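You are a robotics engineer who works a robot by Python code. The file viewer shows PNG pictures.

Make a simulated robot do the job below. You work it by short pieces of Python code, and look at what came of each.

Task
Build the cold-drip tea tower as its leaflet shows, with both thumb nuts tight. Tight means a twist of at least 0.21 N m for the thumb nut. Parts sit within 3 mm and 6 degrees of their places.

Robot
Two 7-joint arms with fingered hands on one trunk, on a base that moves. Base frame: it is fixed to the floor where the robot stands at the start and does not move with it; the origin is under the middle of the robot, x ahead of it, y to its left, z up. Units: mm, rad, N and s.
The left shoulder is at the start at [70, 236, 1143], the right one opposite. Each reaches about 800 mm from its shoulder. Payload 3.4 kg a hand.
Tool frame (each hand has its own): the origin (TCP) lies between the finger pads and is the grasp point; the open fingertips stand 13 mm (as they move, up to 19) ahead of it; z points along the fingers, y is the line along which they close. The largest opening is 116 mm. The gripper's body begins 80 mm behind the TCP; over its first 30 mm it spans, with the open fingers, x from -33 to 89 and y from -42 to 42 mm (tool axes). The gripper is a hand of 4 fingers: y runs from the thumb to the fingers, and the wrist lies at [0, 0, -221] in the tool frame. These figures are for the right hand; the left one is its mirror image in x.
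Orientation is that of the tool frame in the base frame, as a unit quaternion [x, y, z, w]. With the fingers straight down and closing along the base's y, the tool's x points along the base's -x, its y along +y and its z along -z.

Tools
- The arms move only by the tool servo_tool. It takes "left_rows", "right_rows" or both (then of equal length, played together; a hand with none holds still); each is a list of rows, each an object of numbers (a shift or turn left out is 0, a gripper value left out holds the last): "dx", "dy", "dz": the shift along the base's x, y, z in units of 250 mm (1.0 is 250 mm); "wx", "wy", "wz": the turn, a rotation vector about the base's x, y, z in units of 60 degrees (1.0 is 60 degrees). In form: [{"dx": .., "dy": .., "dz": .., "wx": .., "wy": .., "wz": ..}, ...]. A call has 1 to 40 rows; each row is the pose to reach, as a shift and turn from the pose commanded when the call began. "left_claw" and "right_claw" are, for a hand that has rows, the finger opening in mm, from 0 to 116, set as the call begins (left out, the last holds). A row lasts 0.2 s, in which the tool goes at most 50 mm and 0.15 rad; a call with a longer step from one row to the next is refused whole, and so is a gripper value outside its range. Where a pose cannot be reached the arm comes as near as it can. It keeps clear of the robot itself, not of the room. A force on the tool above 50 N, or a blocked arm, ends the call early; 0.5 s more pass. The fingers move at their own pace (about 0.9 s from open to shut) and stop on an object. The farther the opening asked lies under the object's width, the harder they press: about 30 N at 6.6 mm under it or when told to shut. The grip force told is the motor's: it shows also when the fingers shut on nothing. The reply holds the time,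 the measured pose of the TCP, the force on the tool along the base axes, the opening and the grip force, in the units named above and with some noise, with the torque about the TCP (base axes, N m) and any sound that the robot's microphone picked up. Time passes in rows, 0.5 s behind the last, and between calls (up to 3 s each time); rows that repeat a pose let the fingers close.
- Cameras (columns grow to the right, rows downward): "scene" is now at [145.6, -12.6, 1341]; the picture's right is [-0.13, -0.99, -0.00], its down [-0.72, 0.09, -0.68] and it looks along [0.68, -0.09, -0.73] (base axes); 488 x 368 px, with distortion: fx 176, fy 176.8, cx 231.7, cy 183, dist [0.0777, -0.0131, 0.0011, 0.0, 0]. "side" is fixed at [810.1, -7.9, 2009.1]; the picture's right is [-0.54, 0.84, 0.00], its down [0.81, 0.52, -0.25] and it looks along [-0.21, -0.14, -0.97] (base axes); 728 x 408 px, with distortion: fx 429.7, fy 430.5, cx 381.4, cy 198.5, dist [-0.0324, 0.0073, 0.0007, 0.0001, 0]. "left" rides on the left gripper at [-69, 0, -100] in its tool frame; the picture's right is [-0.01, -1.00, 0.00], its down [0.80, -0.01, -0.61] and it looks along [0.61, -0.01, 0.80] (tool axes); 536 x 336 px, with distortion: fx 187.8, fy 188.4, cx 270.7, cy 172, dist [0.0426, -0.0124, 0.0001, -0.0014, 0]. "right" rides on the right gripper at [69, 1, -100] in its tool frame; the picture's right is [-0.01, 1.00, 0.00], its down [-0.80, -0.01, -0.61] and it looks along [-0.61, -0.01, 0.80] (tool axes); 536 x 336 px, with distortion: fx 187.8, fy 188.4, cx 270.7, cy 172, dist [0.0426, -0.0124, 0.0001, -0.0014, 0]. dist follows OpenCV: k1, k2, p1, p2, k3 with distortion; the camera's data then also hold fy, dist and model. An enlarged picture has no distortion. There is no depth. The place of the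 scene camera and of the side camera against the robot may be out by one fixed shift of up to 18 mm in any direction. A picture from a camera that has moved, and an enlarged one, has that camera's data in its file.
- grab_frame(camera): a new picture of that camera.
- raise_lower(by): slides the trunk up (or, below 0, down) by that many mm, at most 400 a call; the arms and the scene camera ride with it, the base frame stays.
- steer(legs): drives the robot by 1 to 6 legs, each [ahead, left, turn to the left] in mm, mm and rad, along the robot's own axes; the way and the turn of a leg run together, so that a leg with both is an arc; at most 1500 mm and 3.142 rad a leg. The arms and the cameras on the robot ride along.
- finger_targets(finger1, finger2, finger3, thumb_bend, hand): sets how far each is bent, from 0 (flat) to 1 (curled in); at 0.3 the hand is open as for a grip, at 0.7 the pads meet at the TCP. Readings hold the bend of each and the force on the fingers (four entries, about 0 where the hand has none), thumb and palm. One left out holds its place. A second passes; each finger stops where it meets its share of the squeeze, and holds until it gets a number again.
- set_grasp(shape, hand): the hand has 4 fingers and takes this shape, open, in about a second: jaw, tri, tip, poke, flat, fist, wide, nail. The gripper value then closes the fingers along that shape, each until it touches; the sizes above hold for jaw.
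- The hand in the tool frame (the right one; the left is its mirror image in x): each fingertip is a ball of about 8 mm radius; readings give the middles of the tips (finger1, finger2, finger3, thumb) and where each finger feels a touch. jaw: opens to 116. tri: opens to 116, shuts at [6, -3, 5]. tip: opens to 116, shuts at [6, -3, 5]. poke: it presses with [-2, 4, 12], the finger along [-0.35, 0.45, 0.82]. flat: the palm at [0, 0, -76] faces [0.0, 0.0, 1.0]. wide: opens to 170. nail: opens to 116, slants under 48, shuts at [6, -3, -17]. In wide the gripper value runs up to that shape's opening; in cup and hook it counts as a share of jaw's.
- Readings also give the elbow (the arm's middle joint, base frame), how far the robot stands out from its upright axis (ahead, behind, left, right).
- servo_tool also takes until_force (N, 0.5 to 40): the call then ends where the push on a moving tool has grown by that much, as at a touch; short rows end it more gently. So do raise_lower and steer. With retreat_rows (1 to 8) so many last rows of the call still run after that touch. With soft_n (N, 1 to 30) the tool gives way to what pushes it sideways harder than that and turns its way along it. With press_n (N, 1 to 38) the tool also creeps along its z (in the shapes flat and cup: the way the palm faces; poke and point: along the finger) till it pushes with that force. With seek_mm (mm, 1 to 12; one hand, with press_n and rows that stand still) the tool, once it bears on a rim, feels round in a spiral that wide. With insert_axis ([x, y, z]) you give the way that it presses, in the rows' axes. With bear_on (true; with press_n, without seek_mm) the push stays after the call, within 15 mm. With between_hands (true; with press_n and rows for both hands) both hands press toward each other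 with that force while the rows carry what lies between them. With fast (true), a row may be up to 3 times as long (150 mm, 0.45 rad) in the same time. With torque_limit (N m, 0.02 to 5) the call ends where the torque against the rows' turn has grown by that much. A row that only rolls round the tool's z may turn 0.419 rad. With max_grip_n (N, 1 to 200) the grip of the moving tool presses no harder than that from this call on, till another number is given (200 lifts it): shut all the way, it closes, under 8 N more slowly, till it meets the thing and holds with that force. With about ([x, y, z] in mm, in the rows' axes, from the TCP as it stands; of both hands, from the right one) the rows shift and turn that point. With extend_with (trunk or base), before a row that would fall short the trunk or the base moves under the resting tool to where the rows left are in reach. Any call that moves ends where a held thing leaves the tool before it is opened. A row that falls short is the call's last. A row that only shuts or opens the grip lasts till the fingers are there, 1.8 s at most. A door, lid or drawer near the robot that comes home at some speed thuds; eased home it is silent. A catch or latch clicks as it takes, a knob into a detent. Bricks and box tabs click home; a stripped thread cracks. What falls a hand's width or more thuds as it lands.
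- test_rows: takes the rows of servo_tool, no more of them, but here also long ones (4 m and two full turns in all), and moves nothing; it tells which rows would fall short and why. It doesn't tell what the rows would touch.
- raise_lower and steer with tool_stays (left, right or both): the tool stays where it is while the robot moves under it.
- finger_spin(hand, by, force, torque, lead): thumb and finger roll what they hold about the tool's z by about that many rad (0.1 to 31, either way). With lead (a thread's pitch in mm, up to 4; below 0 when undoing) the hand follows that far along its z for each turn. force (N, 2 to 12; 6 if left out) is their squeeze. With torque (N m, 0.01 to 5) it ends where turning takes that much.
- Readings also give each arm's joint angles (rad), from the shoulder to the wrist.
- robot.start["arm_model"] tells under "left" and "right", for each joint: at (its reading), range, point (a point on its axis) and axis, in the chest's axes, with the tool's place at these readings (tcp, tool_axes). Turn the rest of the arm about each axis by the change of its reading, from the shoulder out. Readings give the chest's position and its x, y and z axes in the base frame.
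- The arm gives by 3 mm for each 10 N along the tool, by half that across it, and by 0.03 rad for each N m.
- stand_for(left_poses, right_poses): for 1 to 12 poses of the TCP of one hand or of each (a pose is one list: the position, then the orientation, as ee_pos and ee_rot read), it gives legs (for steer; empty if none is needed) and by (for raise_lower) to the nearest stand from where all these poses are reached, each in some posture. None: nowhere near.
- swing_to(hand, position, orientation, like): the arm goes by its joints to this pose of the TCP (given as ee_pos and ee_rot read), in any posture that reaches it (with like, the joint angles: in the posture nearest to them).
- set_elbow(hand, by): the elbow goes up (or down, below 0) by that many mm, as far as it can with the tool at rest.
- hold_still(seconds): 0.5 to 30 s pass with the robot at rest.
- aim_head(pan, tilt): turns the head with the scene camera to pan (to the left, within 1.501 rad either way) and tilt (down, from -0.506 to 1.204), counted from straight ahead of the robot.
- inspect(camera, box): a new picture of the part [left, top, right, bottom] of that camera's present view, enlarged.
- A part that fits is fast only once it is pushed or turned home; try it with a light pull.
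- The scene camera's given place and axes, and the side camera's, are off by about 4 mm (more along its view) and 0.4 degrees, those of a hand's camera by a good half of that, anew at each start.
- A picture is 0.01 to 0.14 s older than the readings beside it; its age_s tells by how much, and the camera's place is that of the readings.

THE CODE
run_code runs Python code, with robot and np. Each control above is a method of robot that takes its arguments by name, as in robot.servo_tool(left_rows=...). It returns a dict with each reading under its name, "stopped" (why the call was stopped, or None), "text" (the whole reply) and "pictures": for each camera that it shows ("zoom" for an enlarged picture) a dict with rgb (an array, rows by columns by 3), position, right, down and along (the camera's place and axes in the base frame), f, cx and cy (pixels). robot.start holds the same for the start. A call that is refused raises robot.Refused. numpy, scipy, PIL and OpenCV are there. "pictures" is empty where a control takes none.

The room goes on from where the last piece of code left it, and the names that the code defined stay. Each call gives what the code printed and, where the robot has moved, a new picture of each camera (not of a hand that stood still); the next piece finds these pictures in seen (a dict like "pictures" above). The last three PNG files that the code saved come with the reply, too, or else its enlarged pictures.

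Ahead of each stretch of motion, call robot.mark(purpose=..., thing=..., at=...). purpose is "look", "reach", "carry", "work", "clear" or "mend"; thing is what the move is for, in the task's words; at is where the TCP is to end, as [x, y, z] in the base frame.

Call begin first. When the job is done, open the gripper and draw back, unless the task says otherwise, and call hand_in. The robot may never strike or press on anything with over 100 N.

Request:
begin()

```text
The code runs in /workdir/runs/start0.
time: 0.0
left_ee_pos: [485.6, 109.5, 1093.2]
left_ee_rot: [-0.001, 1.0, 0.0, -0.001]
left_wrist_force: [0.7, -0.4, -0.4]
left_torque: [0.01, 0.02, 0.01]
left_grip_width: 115.8
left_gripper_force: 0.1
left_shape: jaw
left_bend: [0.3, 0.3, 0.3, 0.3]
left_finger forces: [0.1, 0.0, 0.0, 0.0, 0.0, 0.1]
left_fingertips: [[-19.0, 65.6, 5.4], [18.6, 66.4, 5.5], [18.8, -66.5, 4.6], [-19.3, -66.3, 5.0]]
left_joint angles: [1.775, 0.489, -1.309, 1.484, -1.414, 1.939, -0.524]
left_elbow: [317.6, 339.6, 1203.6]
right_ee_pos: [345.8, -223.4, 1076.6]
right_ee_rot: [0.0, 1.0, -0.001, 0.0]
right_wrist_force: [0.0, 0.1, -0.4]
right_torque: [0.02, 0.03, 0.02]
right_grip_width: 116.2
right_gripper_force: 0.0
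right_shape: jaw
right_bend: [0.3, 0.3, 0.3, 0.3]
right_finger forces: [0.0, 0.0, 0.1, 0.1, 0.1, 0.0]
right_fingertips: [[19.0, 66.5, 4.7], [-19.4, 65.7, 5.3], [-19.6, -66.3, 4.8], [19.6, -66.3, 4.9]]
right_joint angles: [-0.272, 2.189, 0.712, 2.197, 2.257, -1.492, -0.665]
right_elbow: [138.4, -449.1, 1301.8]
trunk travel left (down, up): [-650.0, 290.0]
robot x, y, heading: [0.7, 1.0, -0.003]
stands out: [581.0, 263.0, 411.0, 524.0]
chest position: [1.9, -1.5, 1144.1]
chest axes: [[1.0, 0.0, -0.0025], [0.0, 1.0, 0.0005], [0.0025, -0.0005, 1.0]]
head pan, tilt: [-0.129, 0.817]
at 0 s; pictures: scene, right, left, side
```

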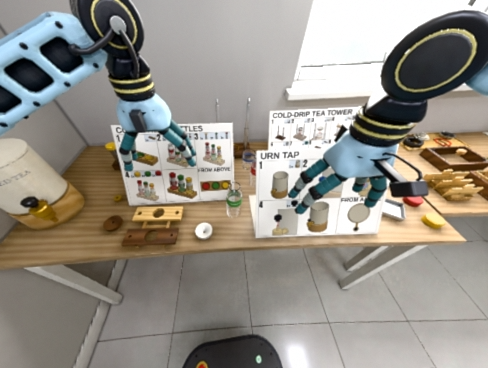

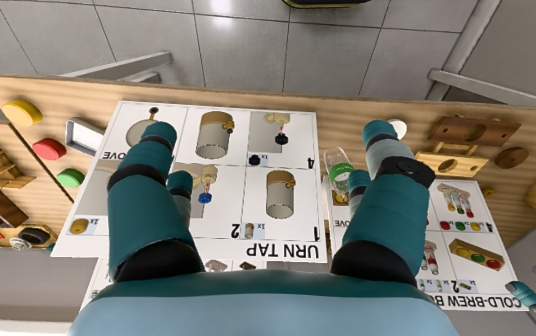

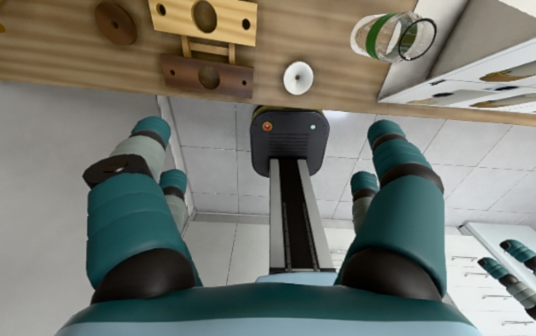

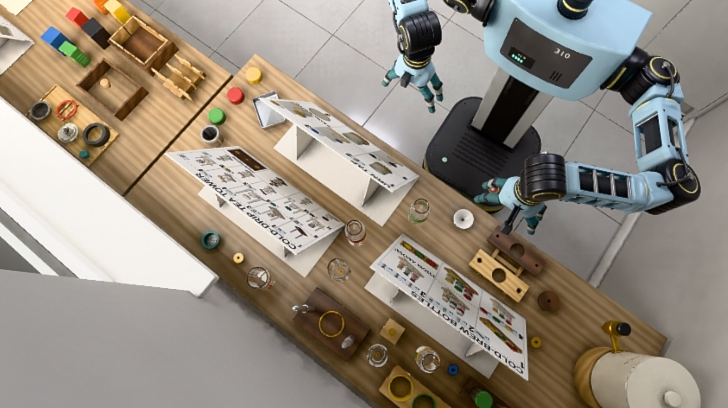

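```python
import numpy as np, cv2
from PIL import Image
print(robot.start.keys())
print(robot.start['arm_model'])
for k,v in robot.start['pictures'].items():
    print(k,{a:b for a,b in v.items() if a!='rgb'})
r=robot.inspect(camera='side',box=[160,135,350,285])
print(r['text'])
r=robot.inspect(camera='scene',box=[260,95,380,175])
```

```text
dict_keys(['stopped', 'text', 'time', 'left_ee_pos', 'left_ee_rot', 'left_wrist_force', 'left_torque', 'left_grip_width', 'left_gripper_force', 'left_shape', 'left_bend', 'left_finger forces', 'left_fingertips', 'left_joint angles', 'left_elbow', 'right_ee_pos', 'right_ee_rot', 'right_wrist_force', 'right_torque', 'right_grip_width', 'right_gripper_force', 'right_shape', 'right_bend', 'right_finger forces', 'right_fingertips', 'right_joint angles', 'right_elbow', 'trunk travel left (down, up)', 'robot x, y, heading', 'stands out', 'chest position', 'chest axes', 'head pan, tilt', 'pictures', 'arm_model'])
{'left': {'at': [1.7743, 0.48869, -1.3083, 1.48336, -1.41319, 1.93836, -0.52273], 'range': [[-1.15192, 2.96706], [-0.40143, 2.56563], [-2.56563, 2.56563], [0.03491, 2.51327], [-2.86234, 2.86234], [-2.00713, 2.00713], [-3.00197, 3.00197]], 'point': [[67.1, 169.8, 0.2], [67.1, 236.7, 0.1], [138.1, 275.2, 14.9], [314.7, 340.7, 59.4], [383.6, 277.7, 98.8], [479.5, 110.9, 173.5], [479.7, 110.9, 118.5]], 'axis': [[0.0, -1.0, 0.0005], [-0.2046, 0.0005, 0.9788], [-0.8643, -0.4696, -0.1804], [0.3169, -0.2296, -0.9203], [-0.4647, 0.8083, -0.3616], [0.8663, 0.4995, 0.0032], [-0.0039, 0.0005, 1.0]], 'slides': [False, False, False, False, False, False, False], 'tcp': [480.3, 110.8, -47.9], 'tool_axes': [[-1.0, -0.0003, -0.0039], [-0.0003, 1.0, -0.0005], [0.0039, -0.0005, -1.0]]}, 'right': {'at': [-0.27279, 2.18899, 0.71157, 2.19807, 2.25689, -1.49173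, -0.6648], 'range': [[-1.15192, 2.96706], [-0.40143, 2.56563], [-2.56563, 2.56563], [0.03491, 2.51327], [-2.86234, 2.86234], [-2.00713, 2.00713], [-3.00197, 3.00197]], 'point': [[67.1, -168.6, 0.3], [67.1, -235.5, 0.4], [79.8, -302.3, 46.2], [134.5, -447.4, 162.1], [212.5, -383.8, 172.9], [339.4, -221.8, 157.1], [339.7, -221.9, 102.1]], 'axis': [[0.0, -1.0, 0.0005], [-0.9637, 0.0001, 0.267], [0.1548, -0.8147, 0.5589], [-0.4645, 0.4393, 0.7689], [0.6151, 0.7847, -0.0767], [0.7872, -0.6167, 0.0039], [0.0044, -0.0007, -1.0]], 'slides': [False, False, False, False, False, False, False], 'tcp': [340.4, -222.0, -64.4], 'tool_axes': [[-1.0, -0.0002, -0.0044], [-0.0002, 1.0, -0.0007], [0.0044, -0.0007, -1.0]]}}
scene {'position': array([ 145.6,  -12.6, 1341. ]), 'right': array([-1.280e-01, -9.918e-01, -2.000e-04]), 'down': array([-0.7242,  0.0936, -0.6833]), 'along': array([ 0.6777, -0.0873, -0.7302]), 'f': 176.0, 'cx': 231.7, 'cy': 183.0, 'fy': 176.8, 'dist': array([ 0.0777, -0.0131,  0.0011,  0.    ,  0.    ]), 'model': 'radial', 'age_s': 0.041}
right {'position': array([ 276.8, -221.6, 1176.8]), 'right': array([ 7.5e-03,  1.0e+00, -7.0e-04]), 'down': array([ 0.7958, -0.0055,  0.6055]), 'along': array([ 0.6055, -0.0051, -0.7958]), 'f': 187.8, 'cx': 270.7, 'cy': 172.0, 'fy': 188.4, 'dist': array([ 0.0426, -0.0124,  0.0001, -0.0014,  0.    ]), 'model': 'radial', 'age_s': 0.032}
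left {'position': array([ 555.2,  111.2, 1194. ]), 'right': array([ 8.5e-03, -1.0e+00, -1.0e-04]), 'down': array([-0.7945, -0.0068,  0.6072]), 'along': array([-0.6072, -0.0052, -0.7945]), 'f': 187.8, 'cx': 270.7, 'cy': 172.0, 'fy': 188.4, 'dist': array([ 0.0426, -0.0124,  0.0001, -0.0014,  0.    ]), 'model': 'radial', 'age_s': 0.039}
side {'position': array([ 810.1,   -7.9, 2009.1]), 'right': array([-0.5412,  0.8409,  0.    ]), 'down': array([ 0.8136,  0.5236, -0.2529]), 'along': array([-0.2127, -0.1369, -0.9675]), 'f': 429.7, 'cx': 381.4, 'cy': 198.5, 'fy': 430.5, 'dist': array([-0.0324,  0.0073,  0.0007,  0.0001,  0.    ]), 'model': 'radial', 'age_s': 0.043}
2.70 times; it has an f, cx and cy of its own
at 0 s; pictures: 002_zoom.png, 003_zoom.png
```

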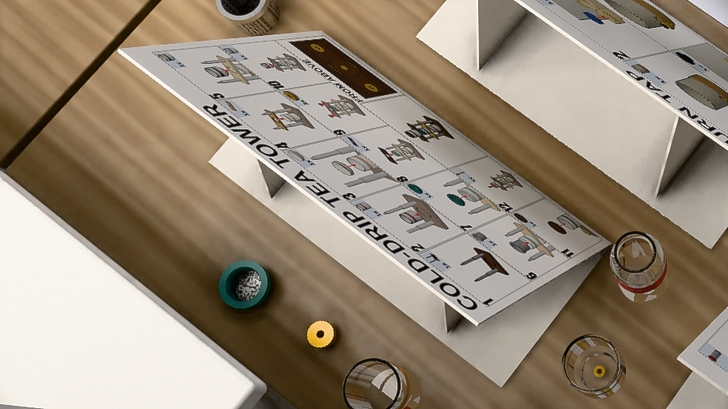

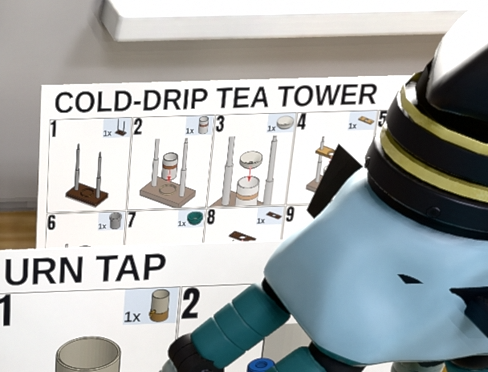

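```python
def save(img,name):
    Image.fromarray(np.ascontiguousarray(img).astype(np.uint8)).save(name)
def zoom(cam,box):
    r=robot.inspect(camera=cam,box=[float(b) for b in box])
    return r['pictures']['zoom']
def ray(p,u,v):
    fx=p['f']; fy=p.get('fy',fx)
    if 'dist' in p and p['dist'] is not None and np.any(np.array(p['dist'])!=0):
        K=np.array([[fx,0,p['cx']],[0,fy,p['cy']],[0,0,1.]])
        xy=cv2.undistortPoints(np.array([[[u,v]]],float),K,np.array(p['dist'],float))[0,0]
    else:
        xy=np.array([(u-p['cx'])/fx,(v-p['cy'])/fy])
    d=np.array(p['right'])*xy[0]+np.array(p['down'])*xy[1]+np.array(p['along'])
    return np.array(p['position'],float),d/np.linalg.norm(d)
def onz(p,u,v,z):
    o,d=ray(p,u,v); return o+d*(z-o[2])/d[2]
def proj(p,P):
    P=np.asarray(P,float); d=P-np.array(p['position'])
    x=d@np.array(p['right']);y=d@np.array(p['down']);z=d@np.array(p['along'])
    x=x/z;y=y/z
    if 'dist' in p and p['dist'] is not None:
        k1,k2,p1,p2,k3=p['dist']; r2=x*x+y*y
        s=1+k1*r2+k2*r2*r2+k3*r2**3
        x,y=x*s+2*p1*x*y+p2*(r2+2*x*x), y*s+p1*(r2+2*y*y)+2*p2*x*y
    return np.stack([p['f']*x+p['cx'],p.get('fy',p['f'])*y+p['cy']],-1)
def tri(obs):
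    A=np.zeros((3,3));b=np.zeros(3);rs=[]
    for p,u,v in obs:
        o,d=ray(p,u,v);M=np.eye(3)-np.outer(d,d);A+=M;b+=M@o;rs.append((o,d))
    X=np.linalg.solve(A,b)
    return X,[round(float(np.linalg.norm((X-o)-((X-o)@d)*d)),1) for o,d in rs]
z=zoom('side',[160,135,350,285])
print({a:b for a,b in z.items() if a!='rgb'}, z['rgb'].shape)
zs=[]
for b in [[160,135,281,203],[200,160,321,228],[230,195,351,263]]:
    zs.append(zoom('side',b))
for i,q in enumerate(zs): save(cv2.resize(q['rgb'],None,fx=2,fy=2,interpolation=cv2.INTER_CUBIC),f'z{i}.png')
```

```text
{'position': array([ 810.1,   -7.9, 2009.1]), 'right': array([-0.5412,  0.8409,  0.    ]), 'down': array([ 0.8136,  0.5236, -0.2529]), 'along': array([-0.2127, -0.1369, -0.9675]), 'f': 1161.8, 'cx': 708.6, 'cy': 173.1, 'age_s': 0.043} (409, 728, 3)
at 0 s; pictures: z0.png, z1.png, z2.png
```

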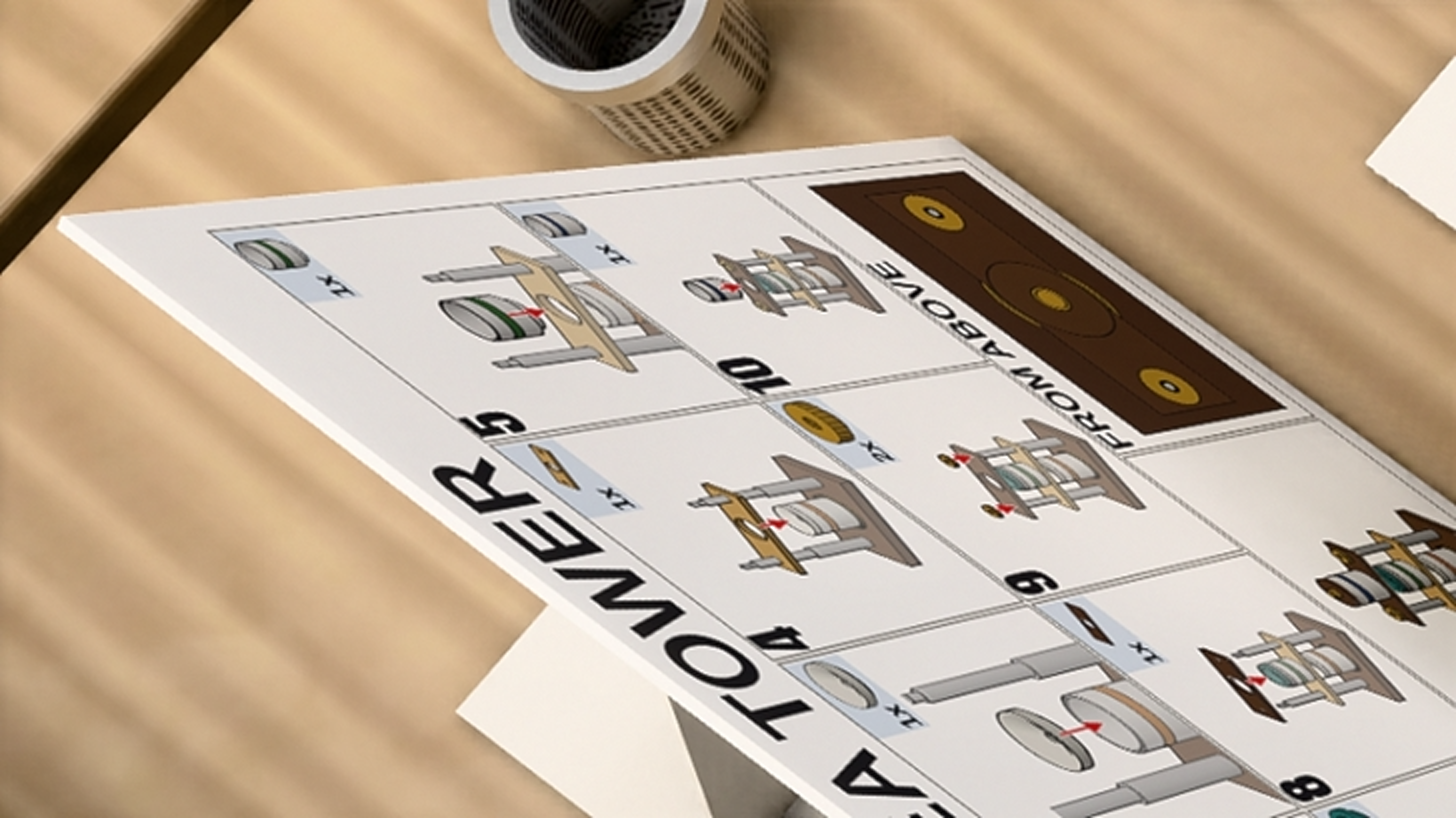

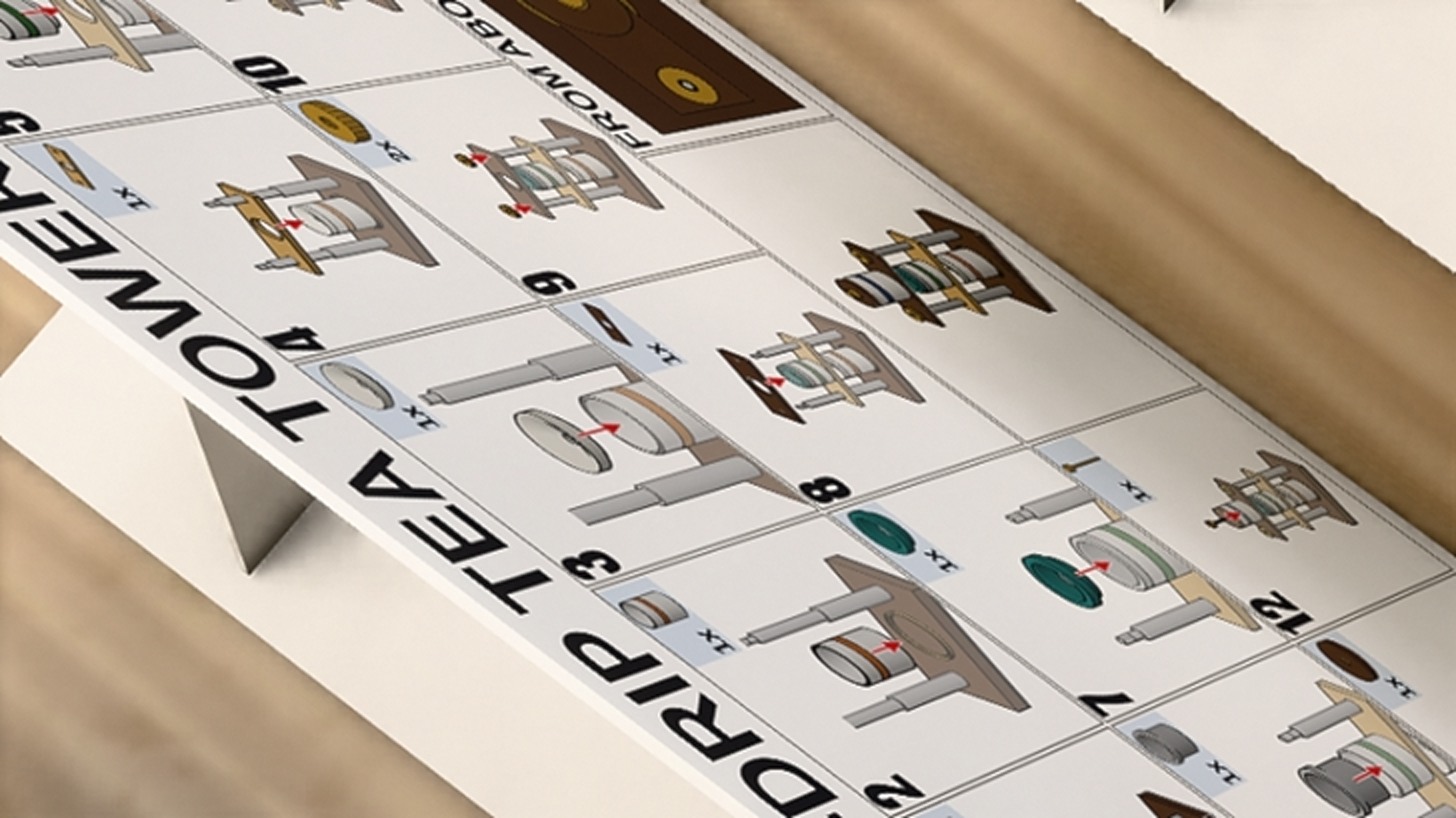

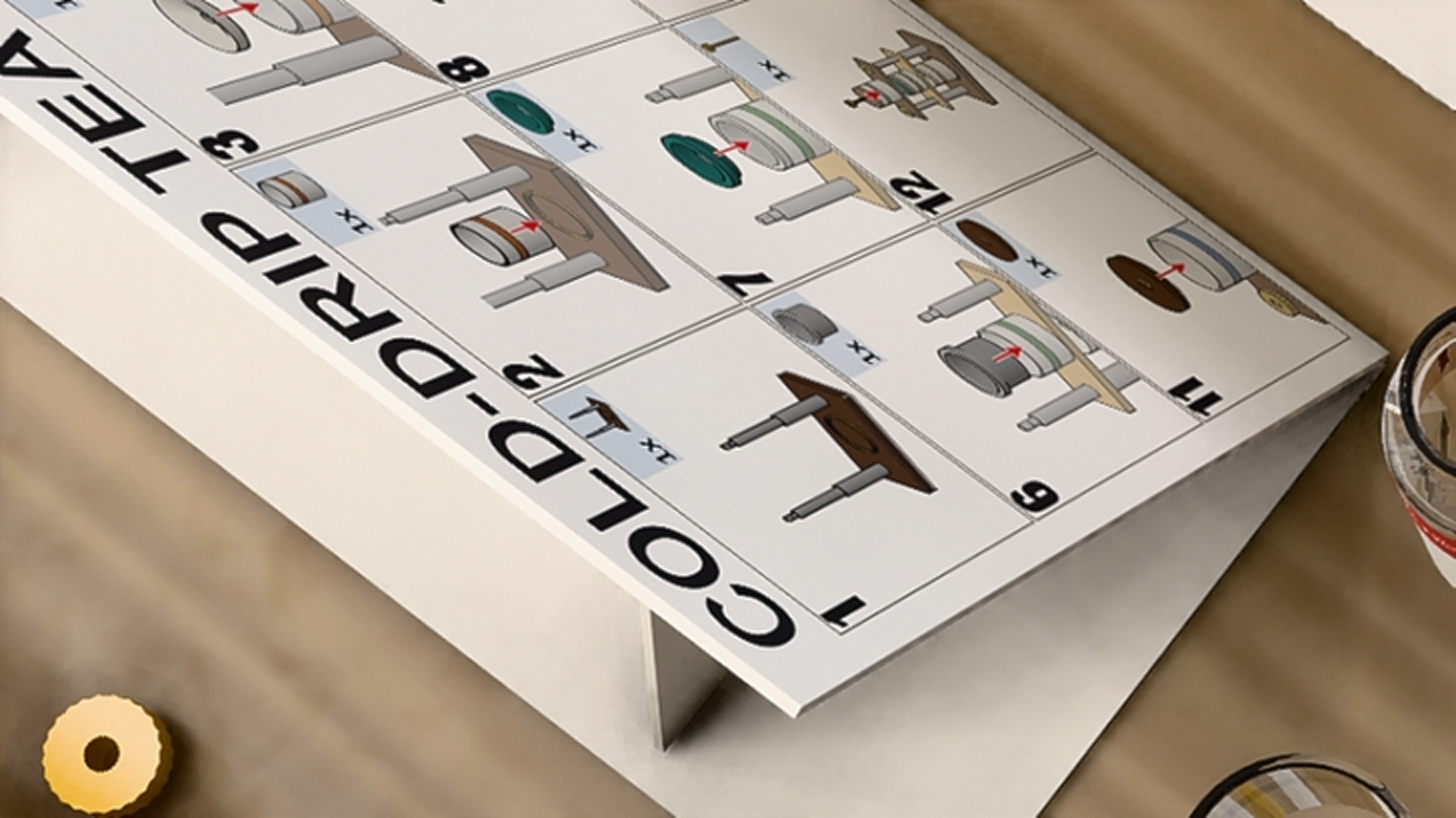

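```python
S0=robot.start['pictures']['side']; C0=robot.start['pictures']['scene']
def norm(p,u,v): return np.array([(u-p['cx'])/p['f'],(v-p['cy'])/p['f']])
TL=norm(zs[2],800/2,705/2); BL=norm(zs[2],1385/2,355/2); TR=norm(zs[0],62/2,216/2); BR=norm(zs[0],950/2,137/2)
W,H=2100,1450
Hn=cv2.getPerspectiveTransform(np.float32([[0,0],[W,0],[W,H],[0,H]]),np.float32([TL,TR,BR,BL]))
out=np.zeros((H,W,3),np.float32);wt=np.zeros((H,W,1),np.float32)
for q in zs:
    K=np.array([[q['f'],0,q['cx']],[0,q['f'],q['cy']],[0,0,1]])
    M=K@Hn
    im=cv2.warpPerspective(q['rgb'].astype(np.float32),M,(W,H),flags=cv2.INTER_CUBIC|cv2.WARP_INVERSE_MAP)
    m=np.zeros(q['rgb'].shape[:2],np.float32);m[3:-3,3:-3]=1
    m=cv2.warpPerspective(m,M,(W,H),flags=cv2.INTER_NEAREST|cv2.WARP_INVERSE_MAP)[...,None]
    m=m*(wt==0)
    out+=im*m;wt+=m
leaf=np.clip(out,0,255).astype(np.uint8)
save(leaf,'leaf.png')
save(cv2.resize(leaf[150:1450,0:1100],None,fx=1.3,fy=1.3),'leafL.png')
save(cv2.resize(leaf[150:1450,1000:],None,fx=1.3,fy=1.3),'leafR.png')
```

```text
at 0 s; pictures: leafL.png, leafR.png
```

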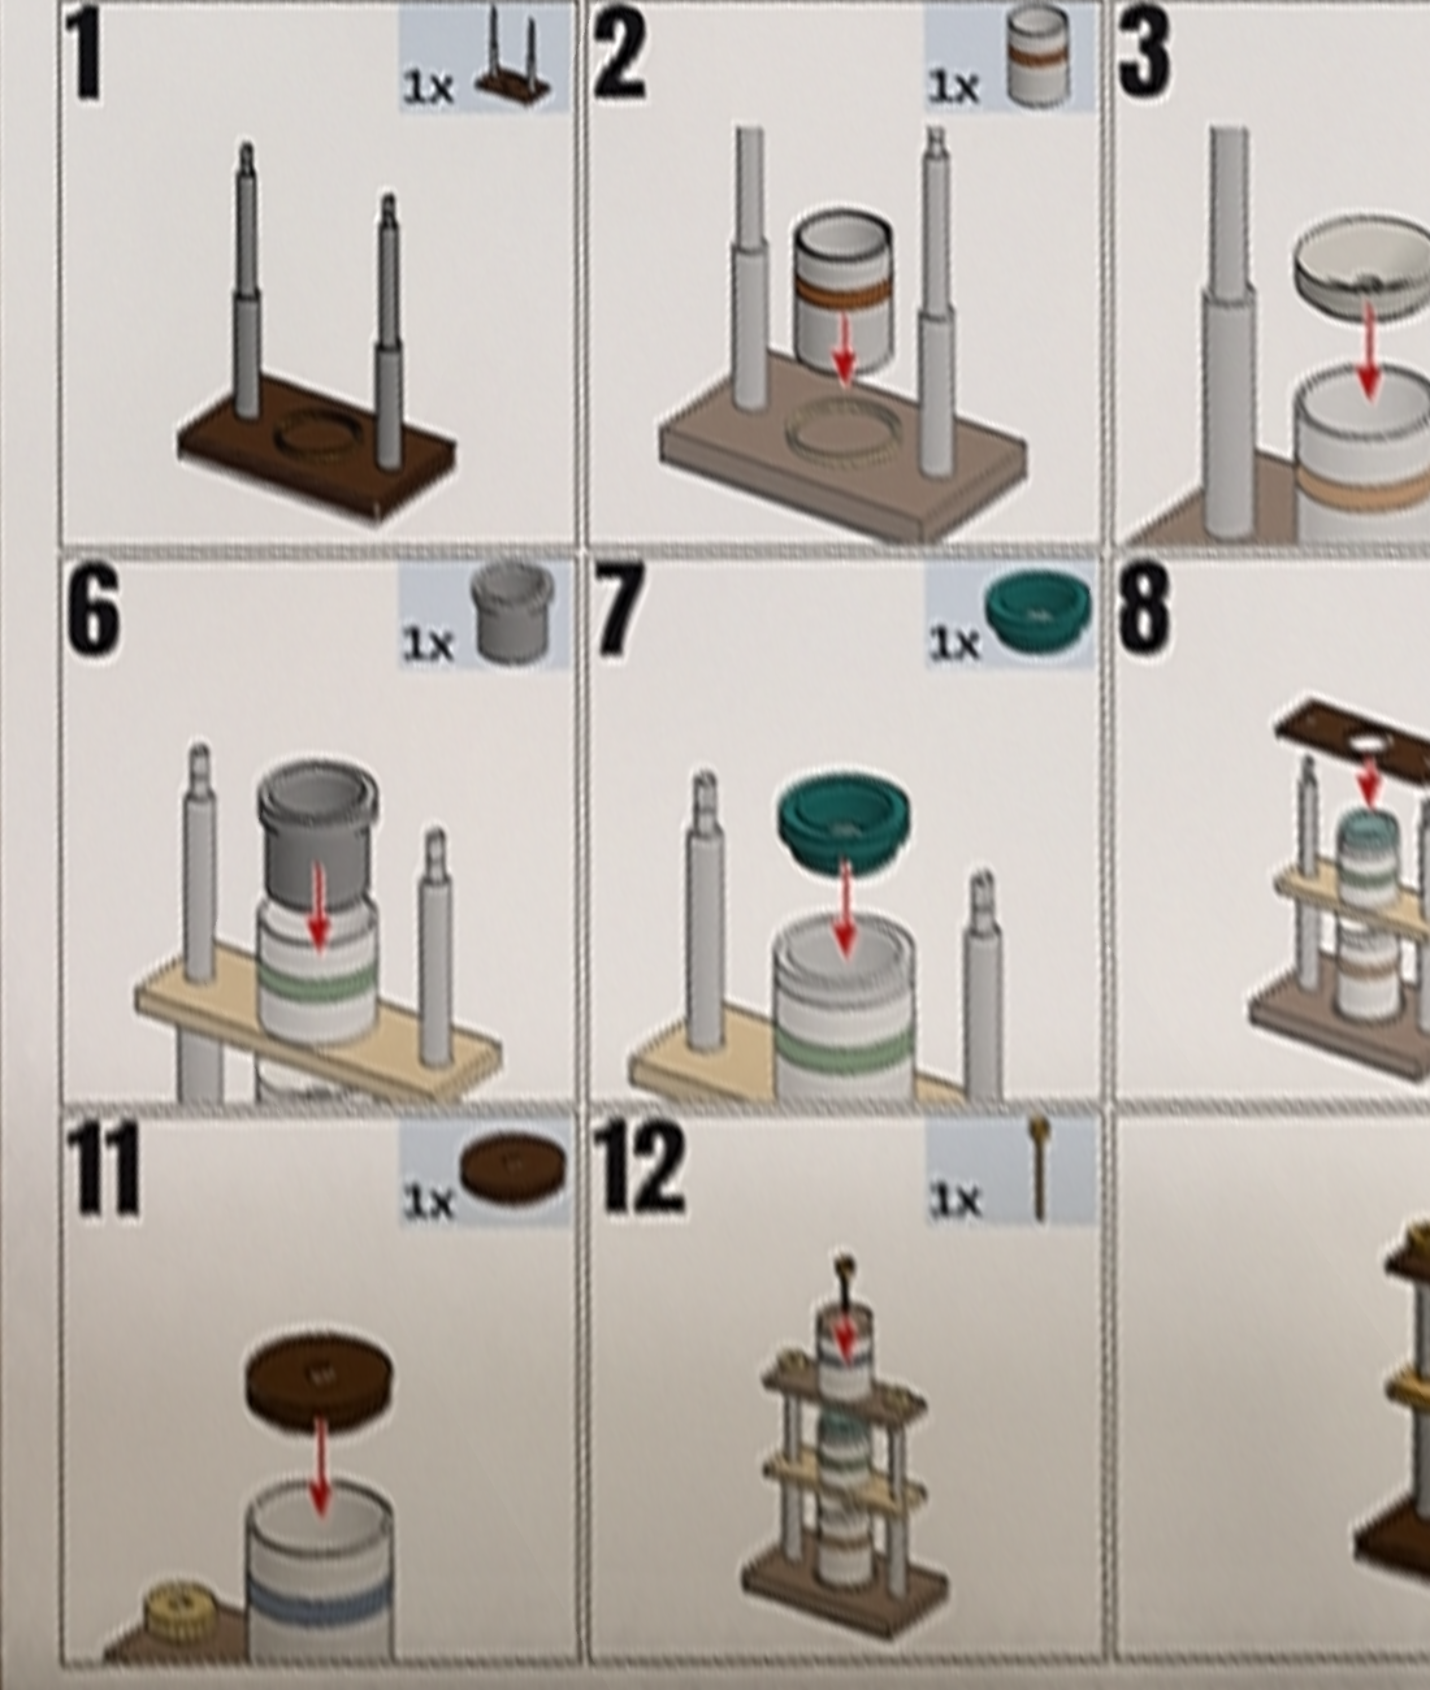

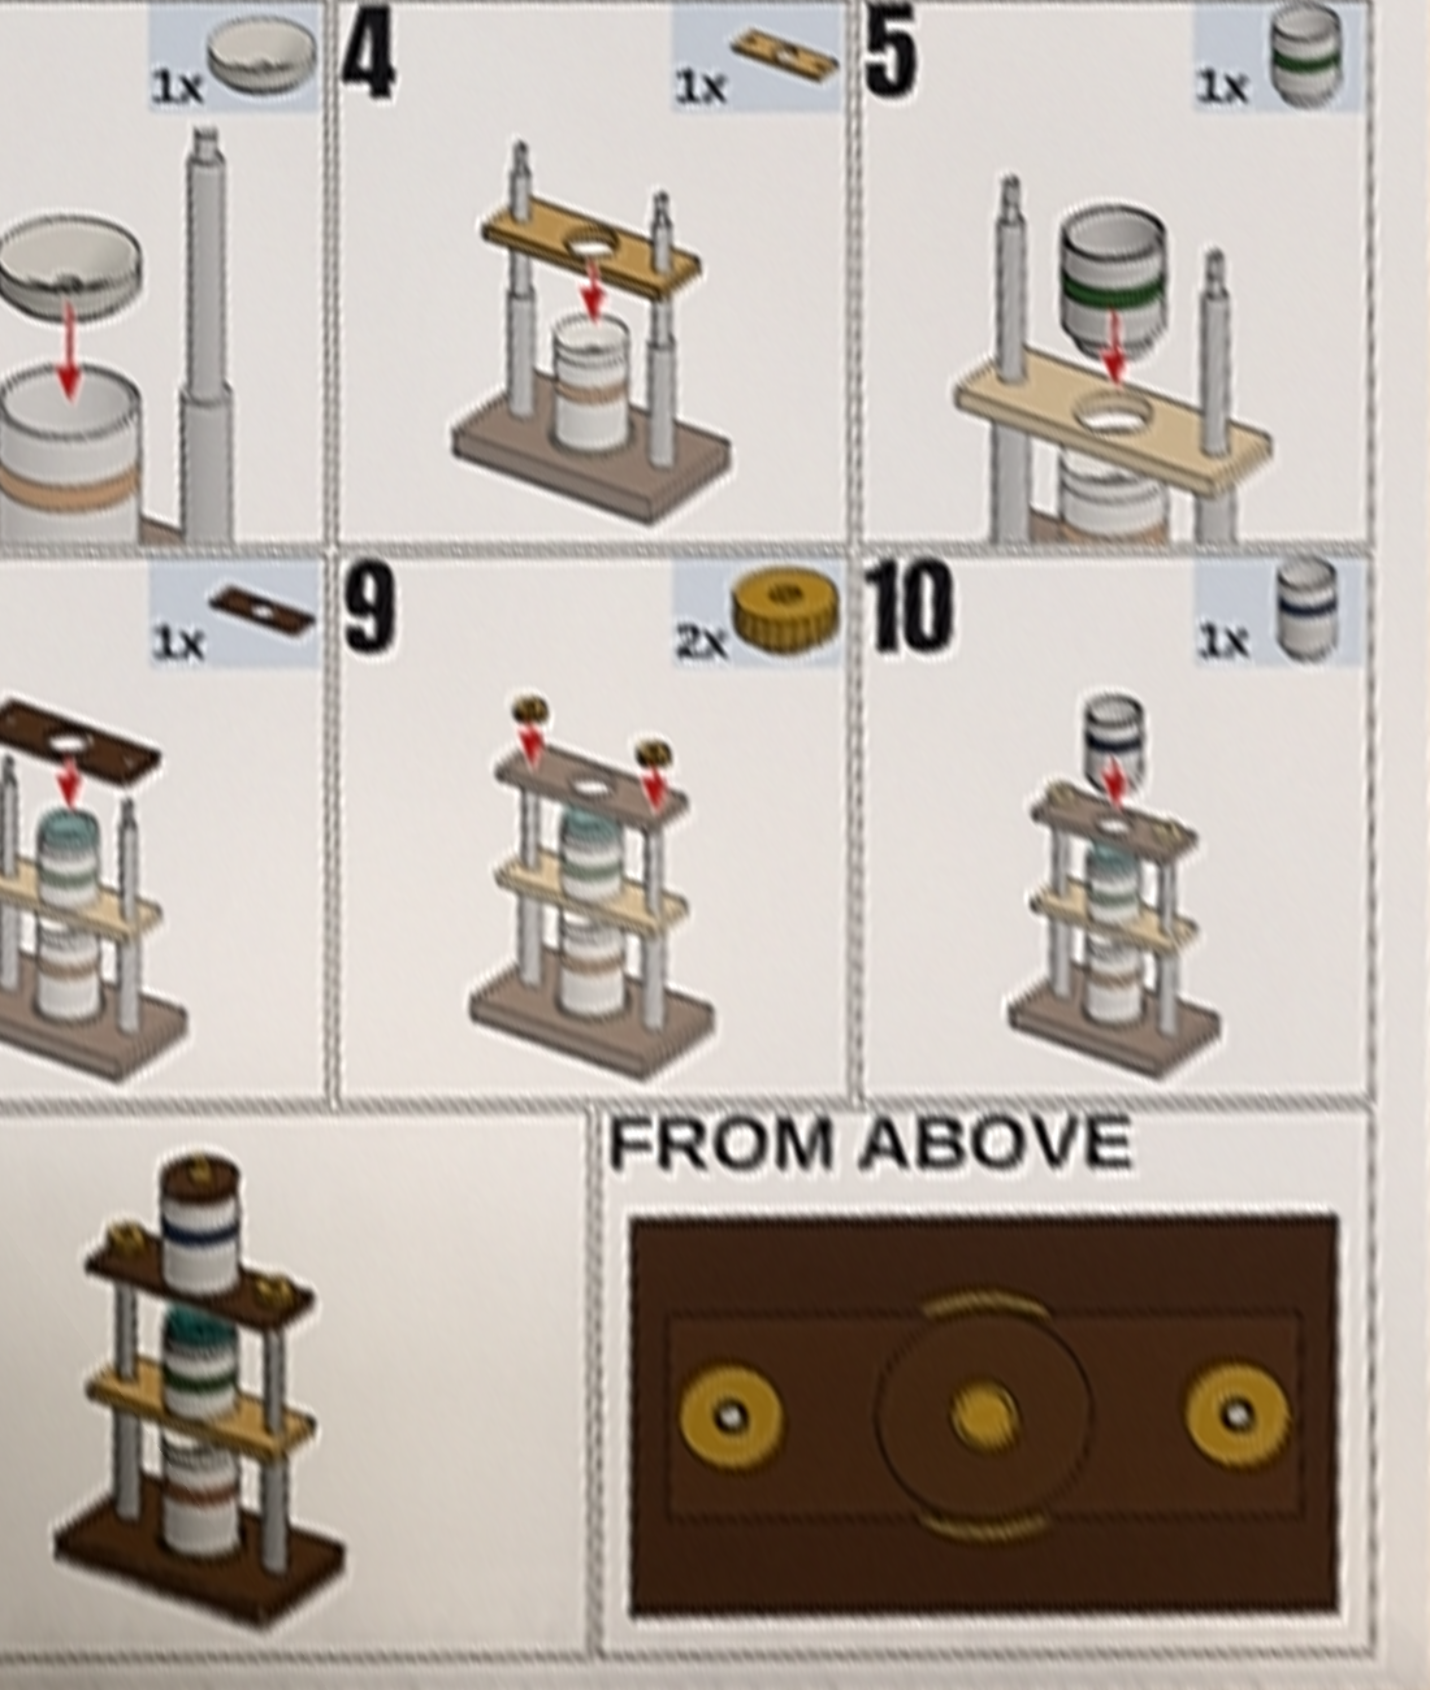

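```python
def zs_save(cam,box,name,s=2):
    q=zoom(cam,box); save(cv2.resize(q['rgb'],None,fx=s,fy=s,interpolation=cv2.INTER_CUBIC),name); return q
A1=zs_save('side',[190,220,372,322],'a1.png')
A2=zs_save('side',[280,285,500,408],'a2.png')
A3=zs_save('side',[395,190,615,360],'a3.png')
```

```text
at 0 s; pictures: a1.png, a2.png, a3.png
```

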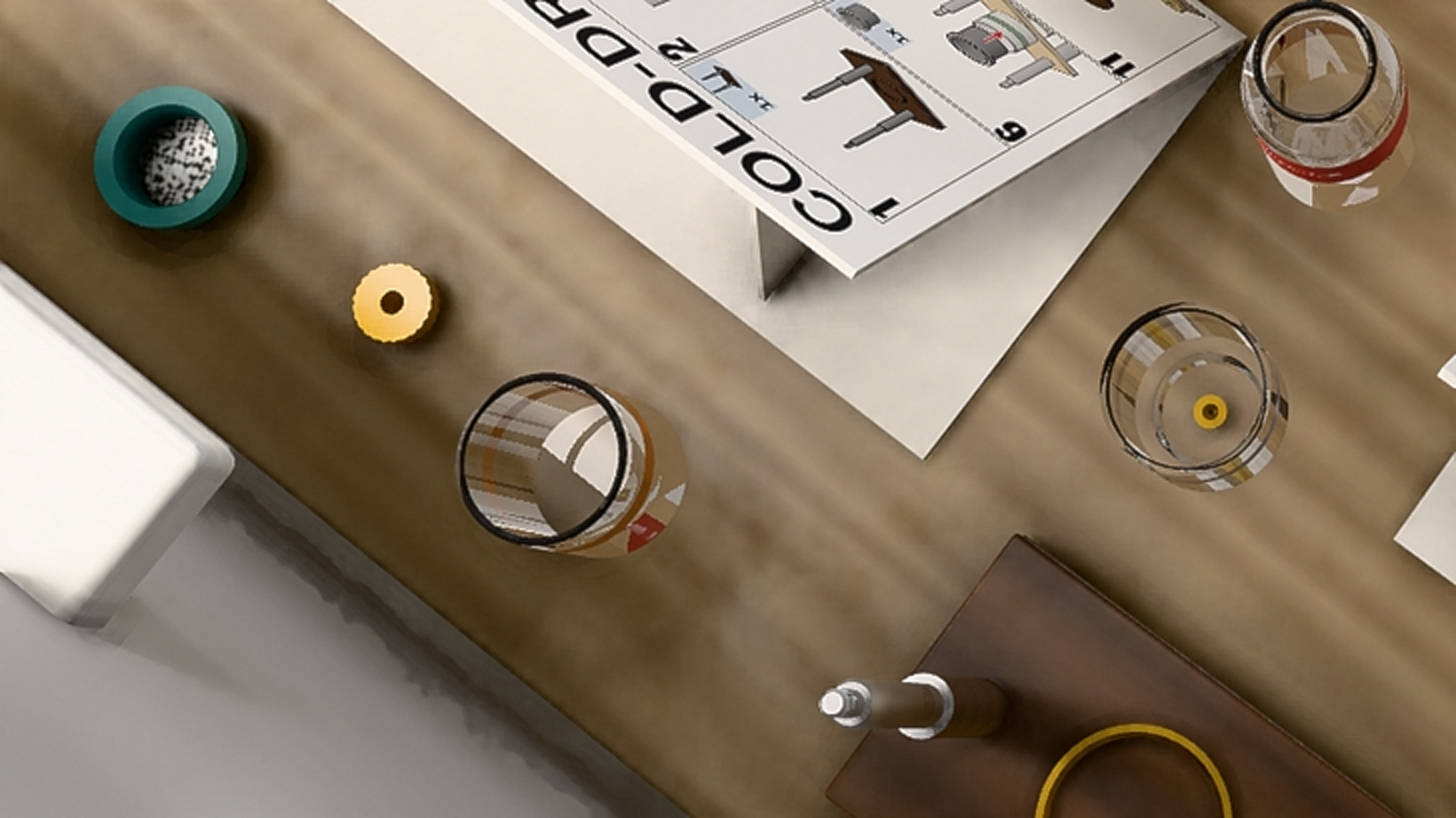

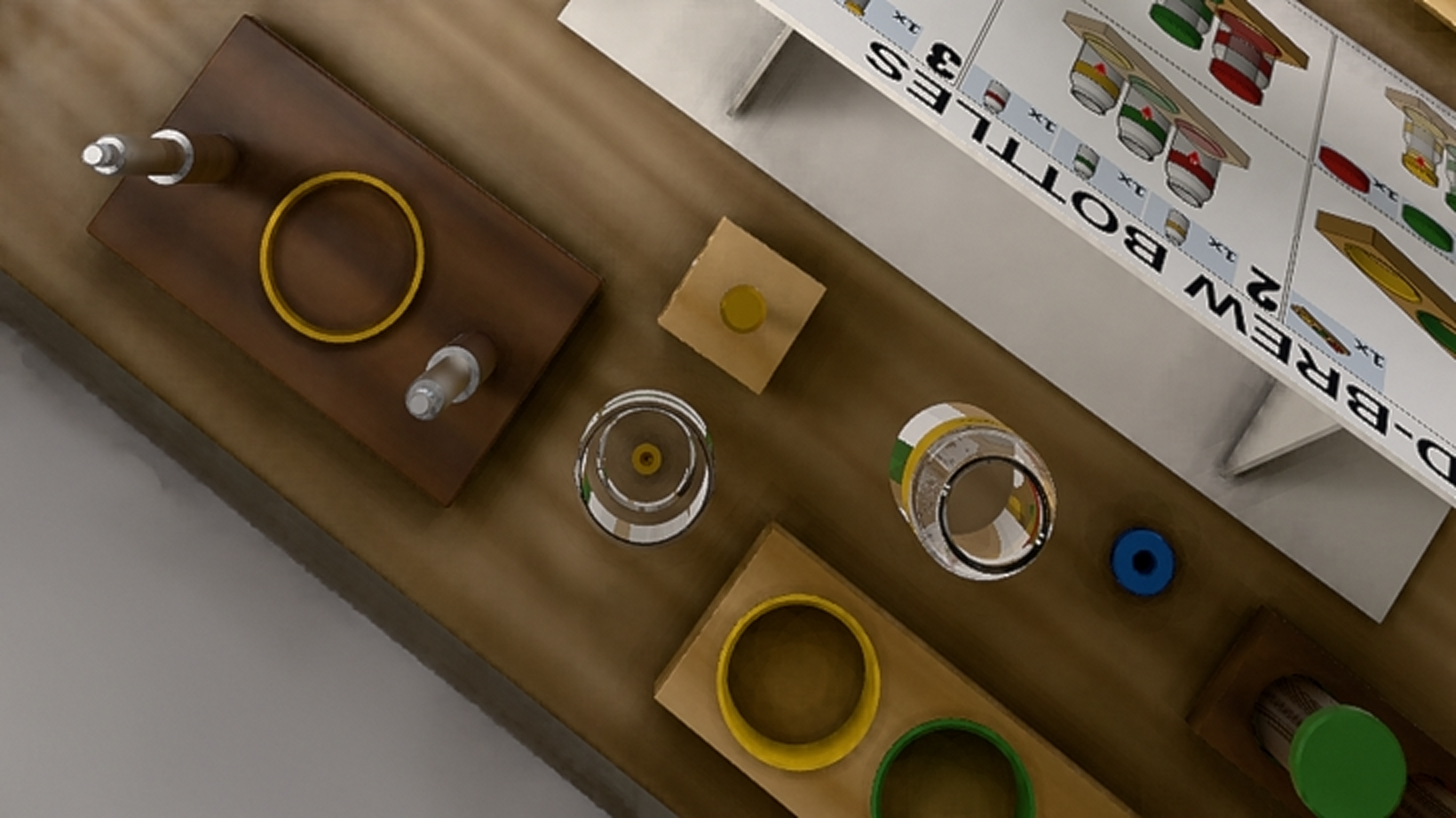

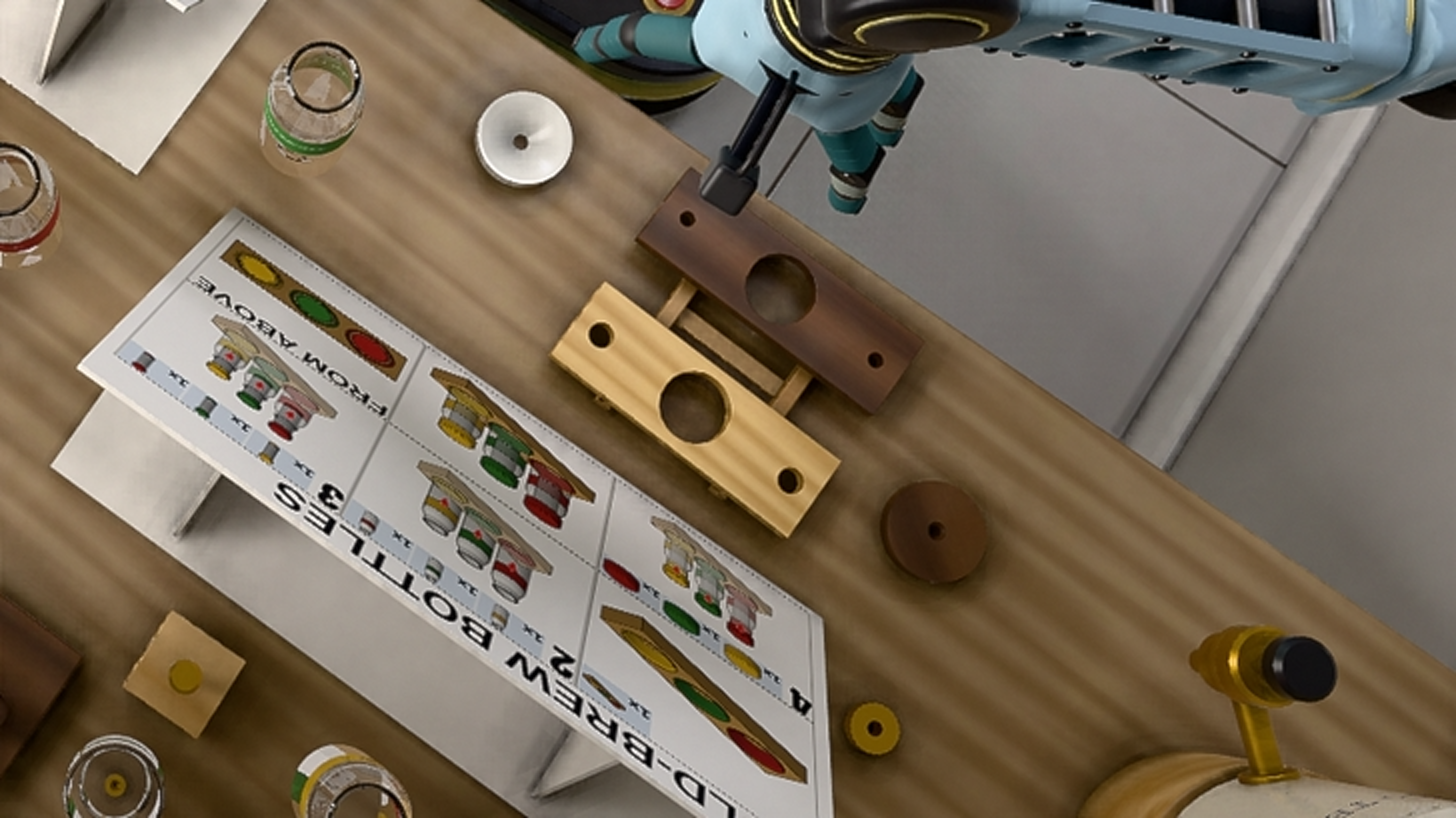

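```python
B1=zs_save('scene',[205,90,295,225],'b1.png',3)
B2=zs_save('scene',[95,185,225,255],'b2.png',3)
B3=zs_save('side',[170,60,290,160],'b3.png',2)
```

```text
at 0 s; pictures: b1.png, b2.png, b3.png
```

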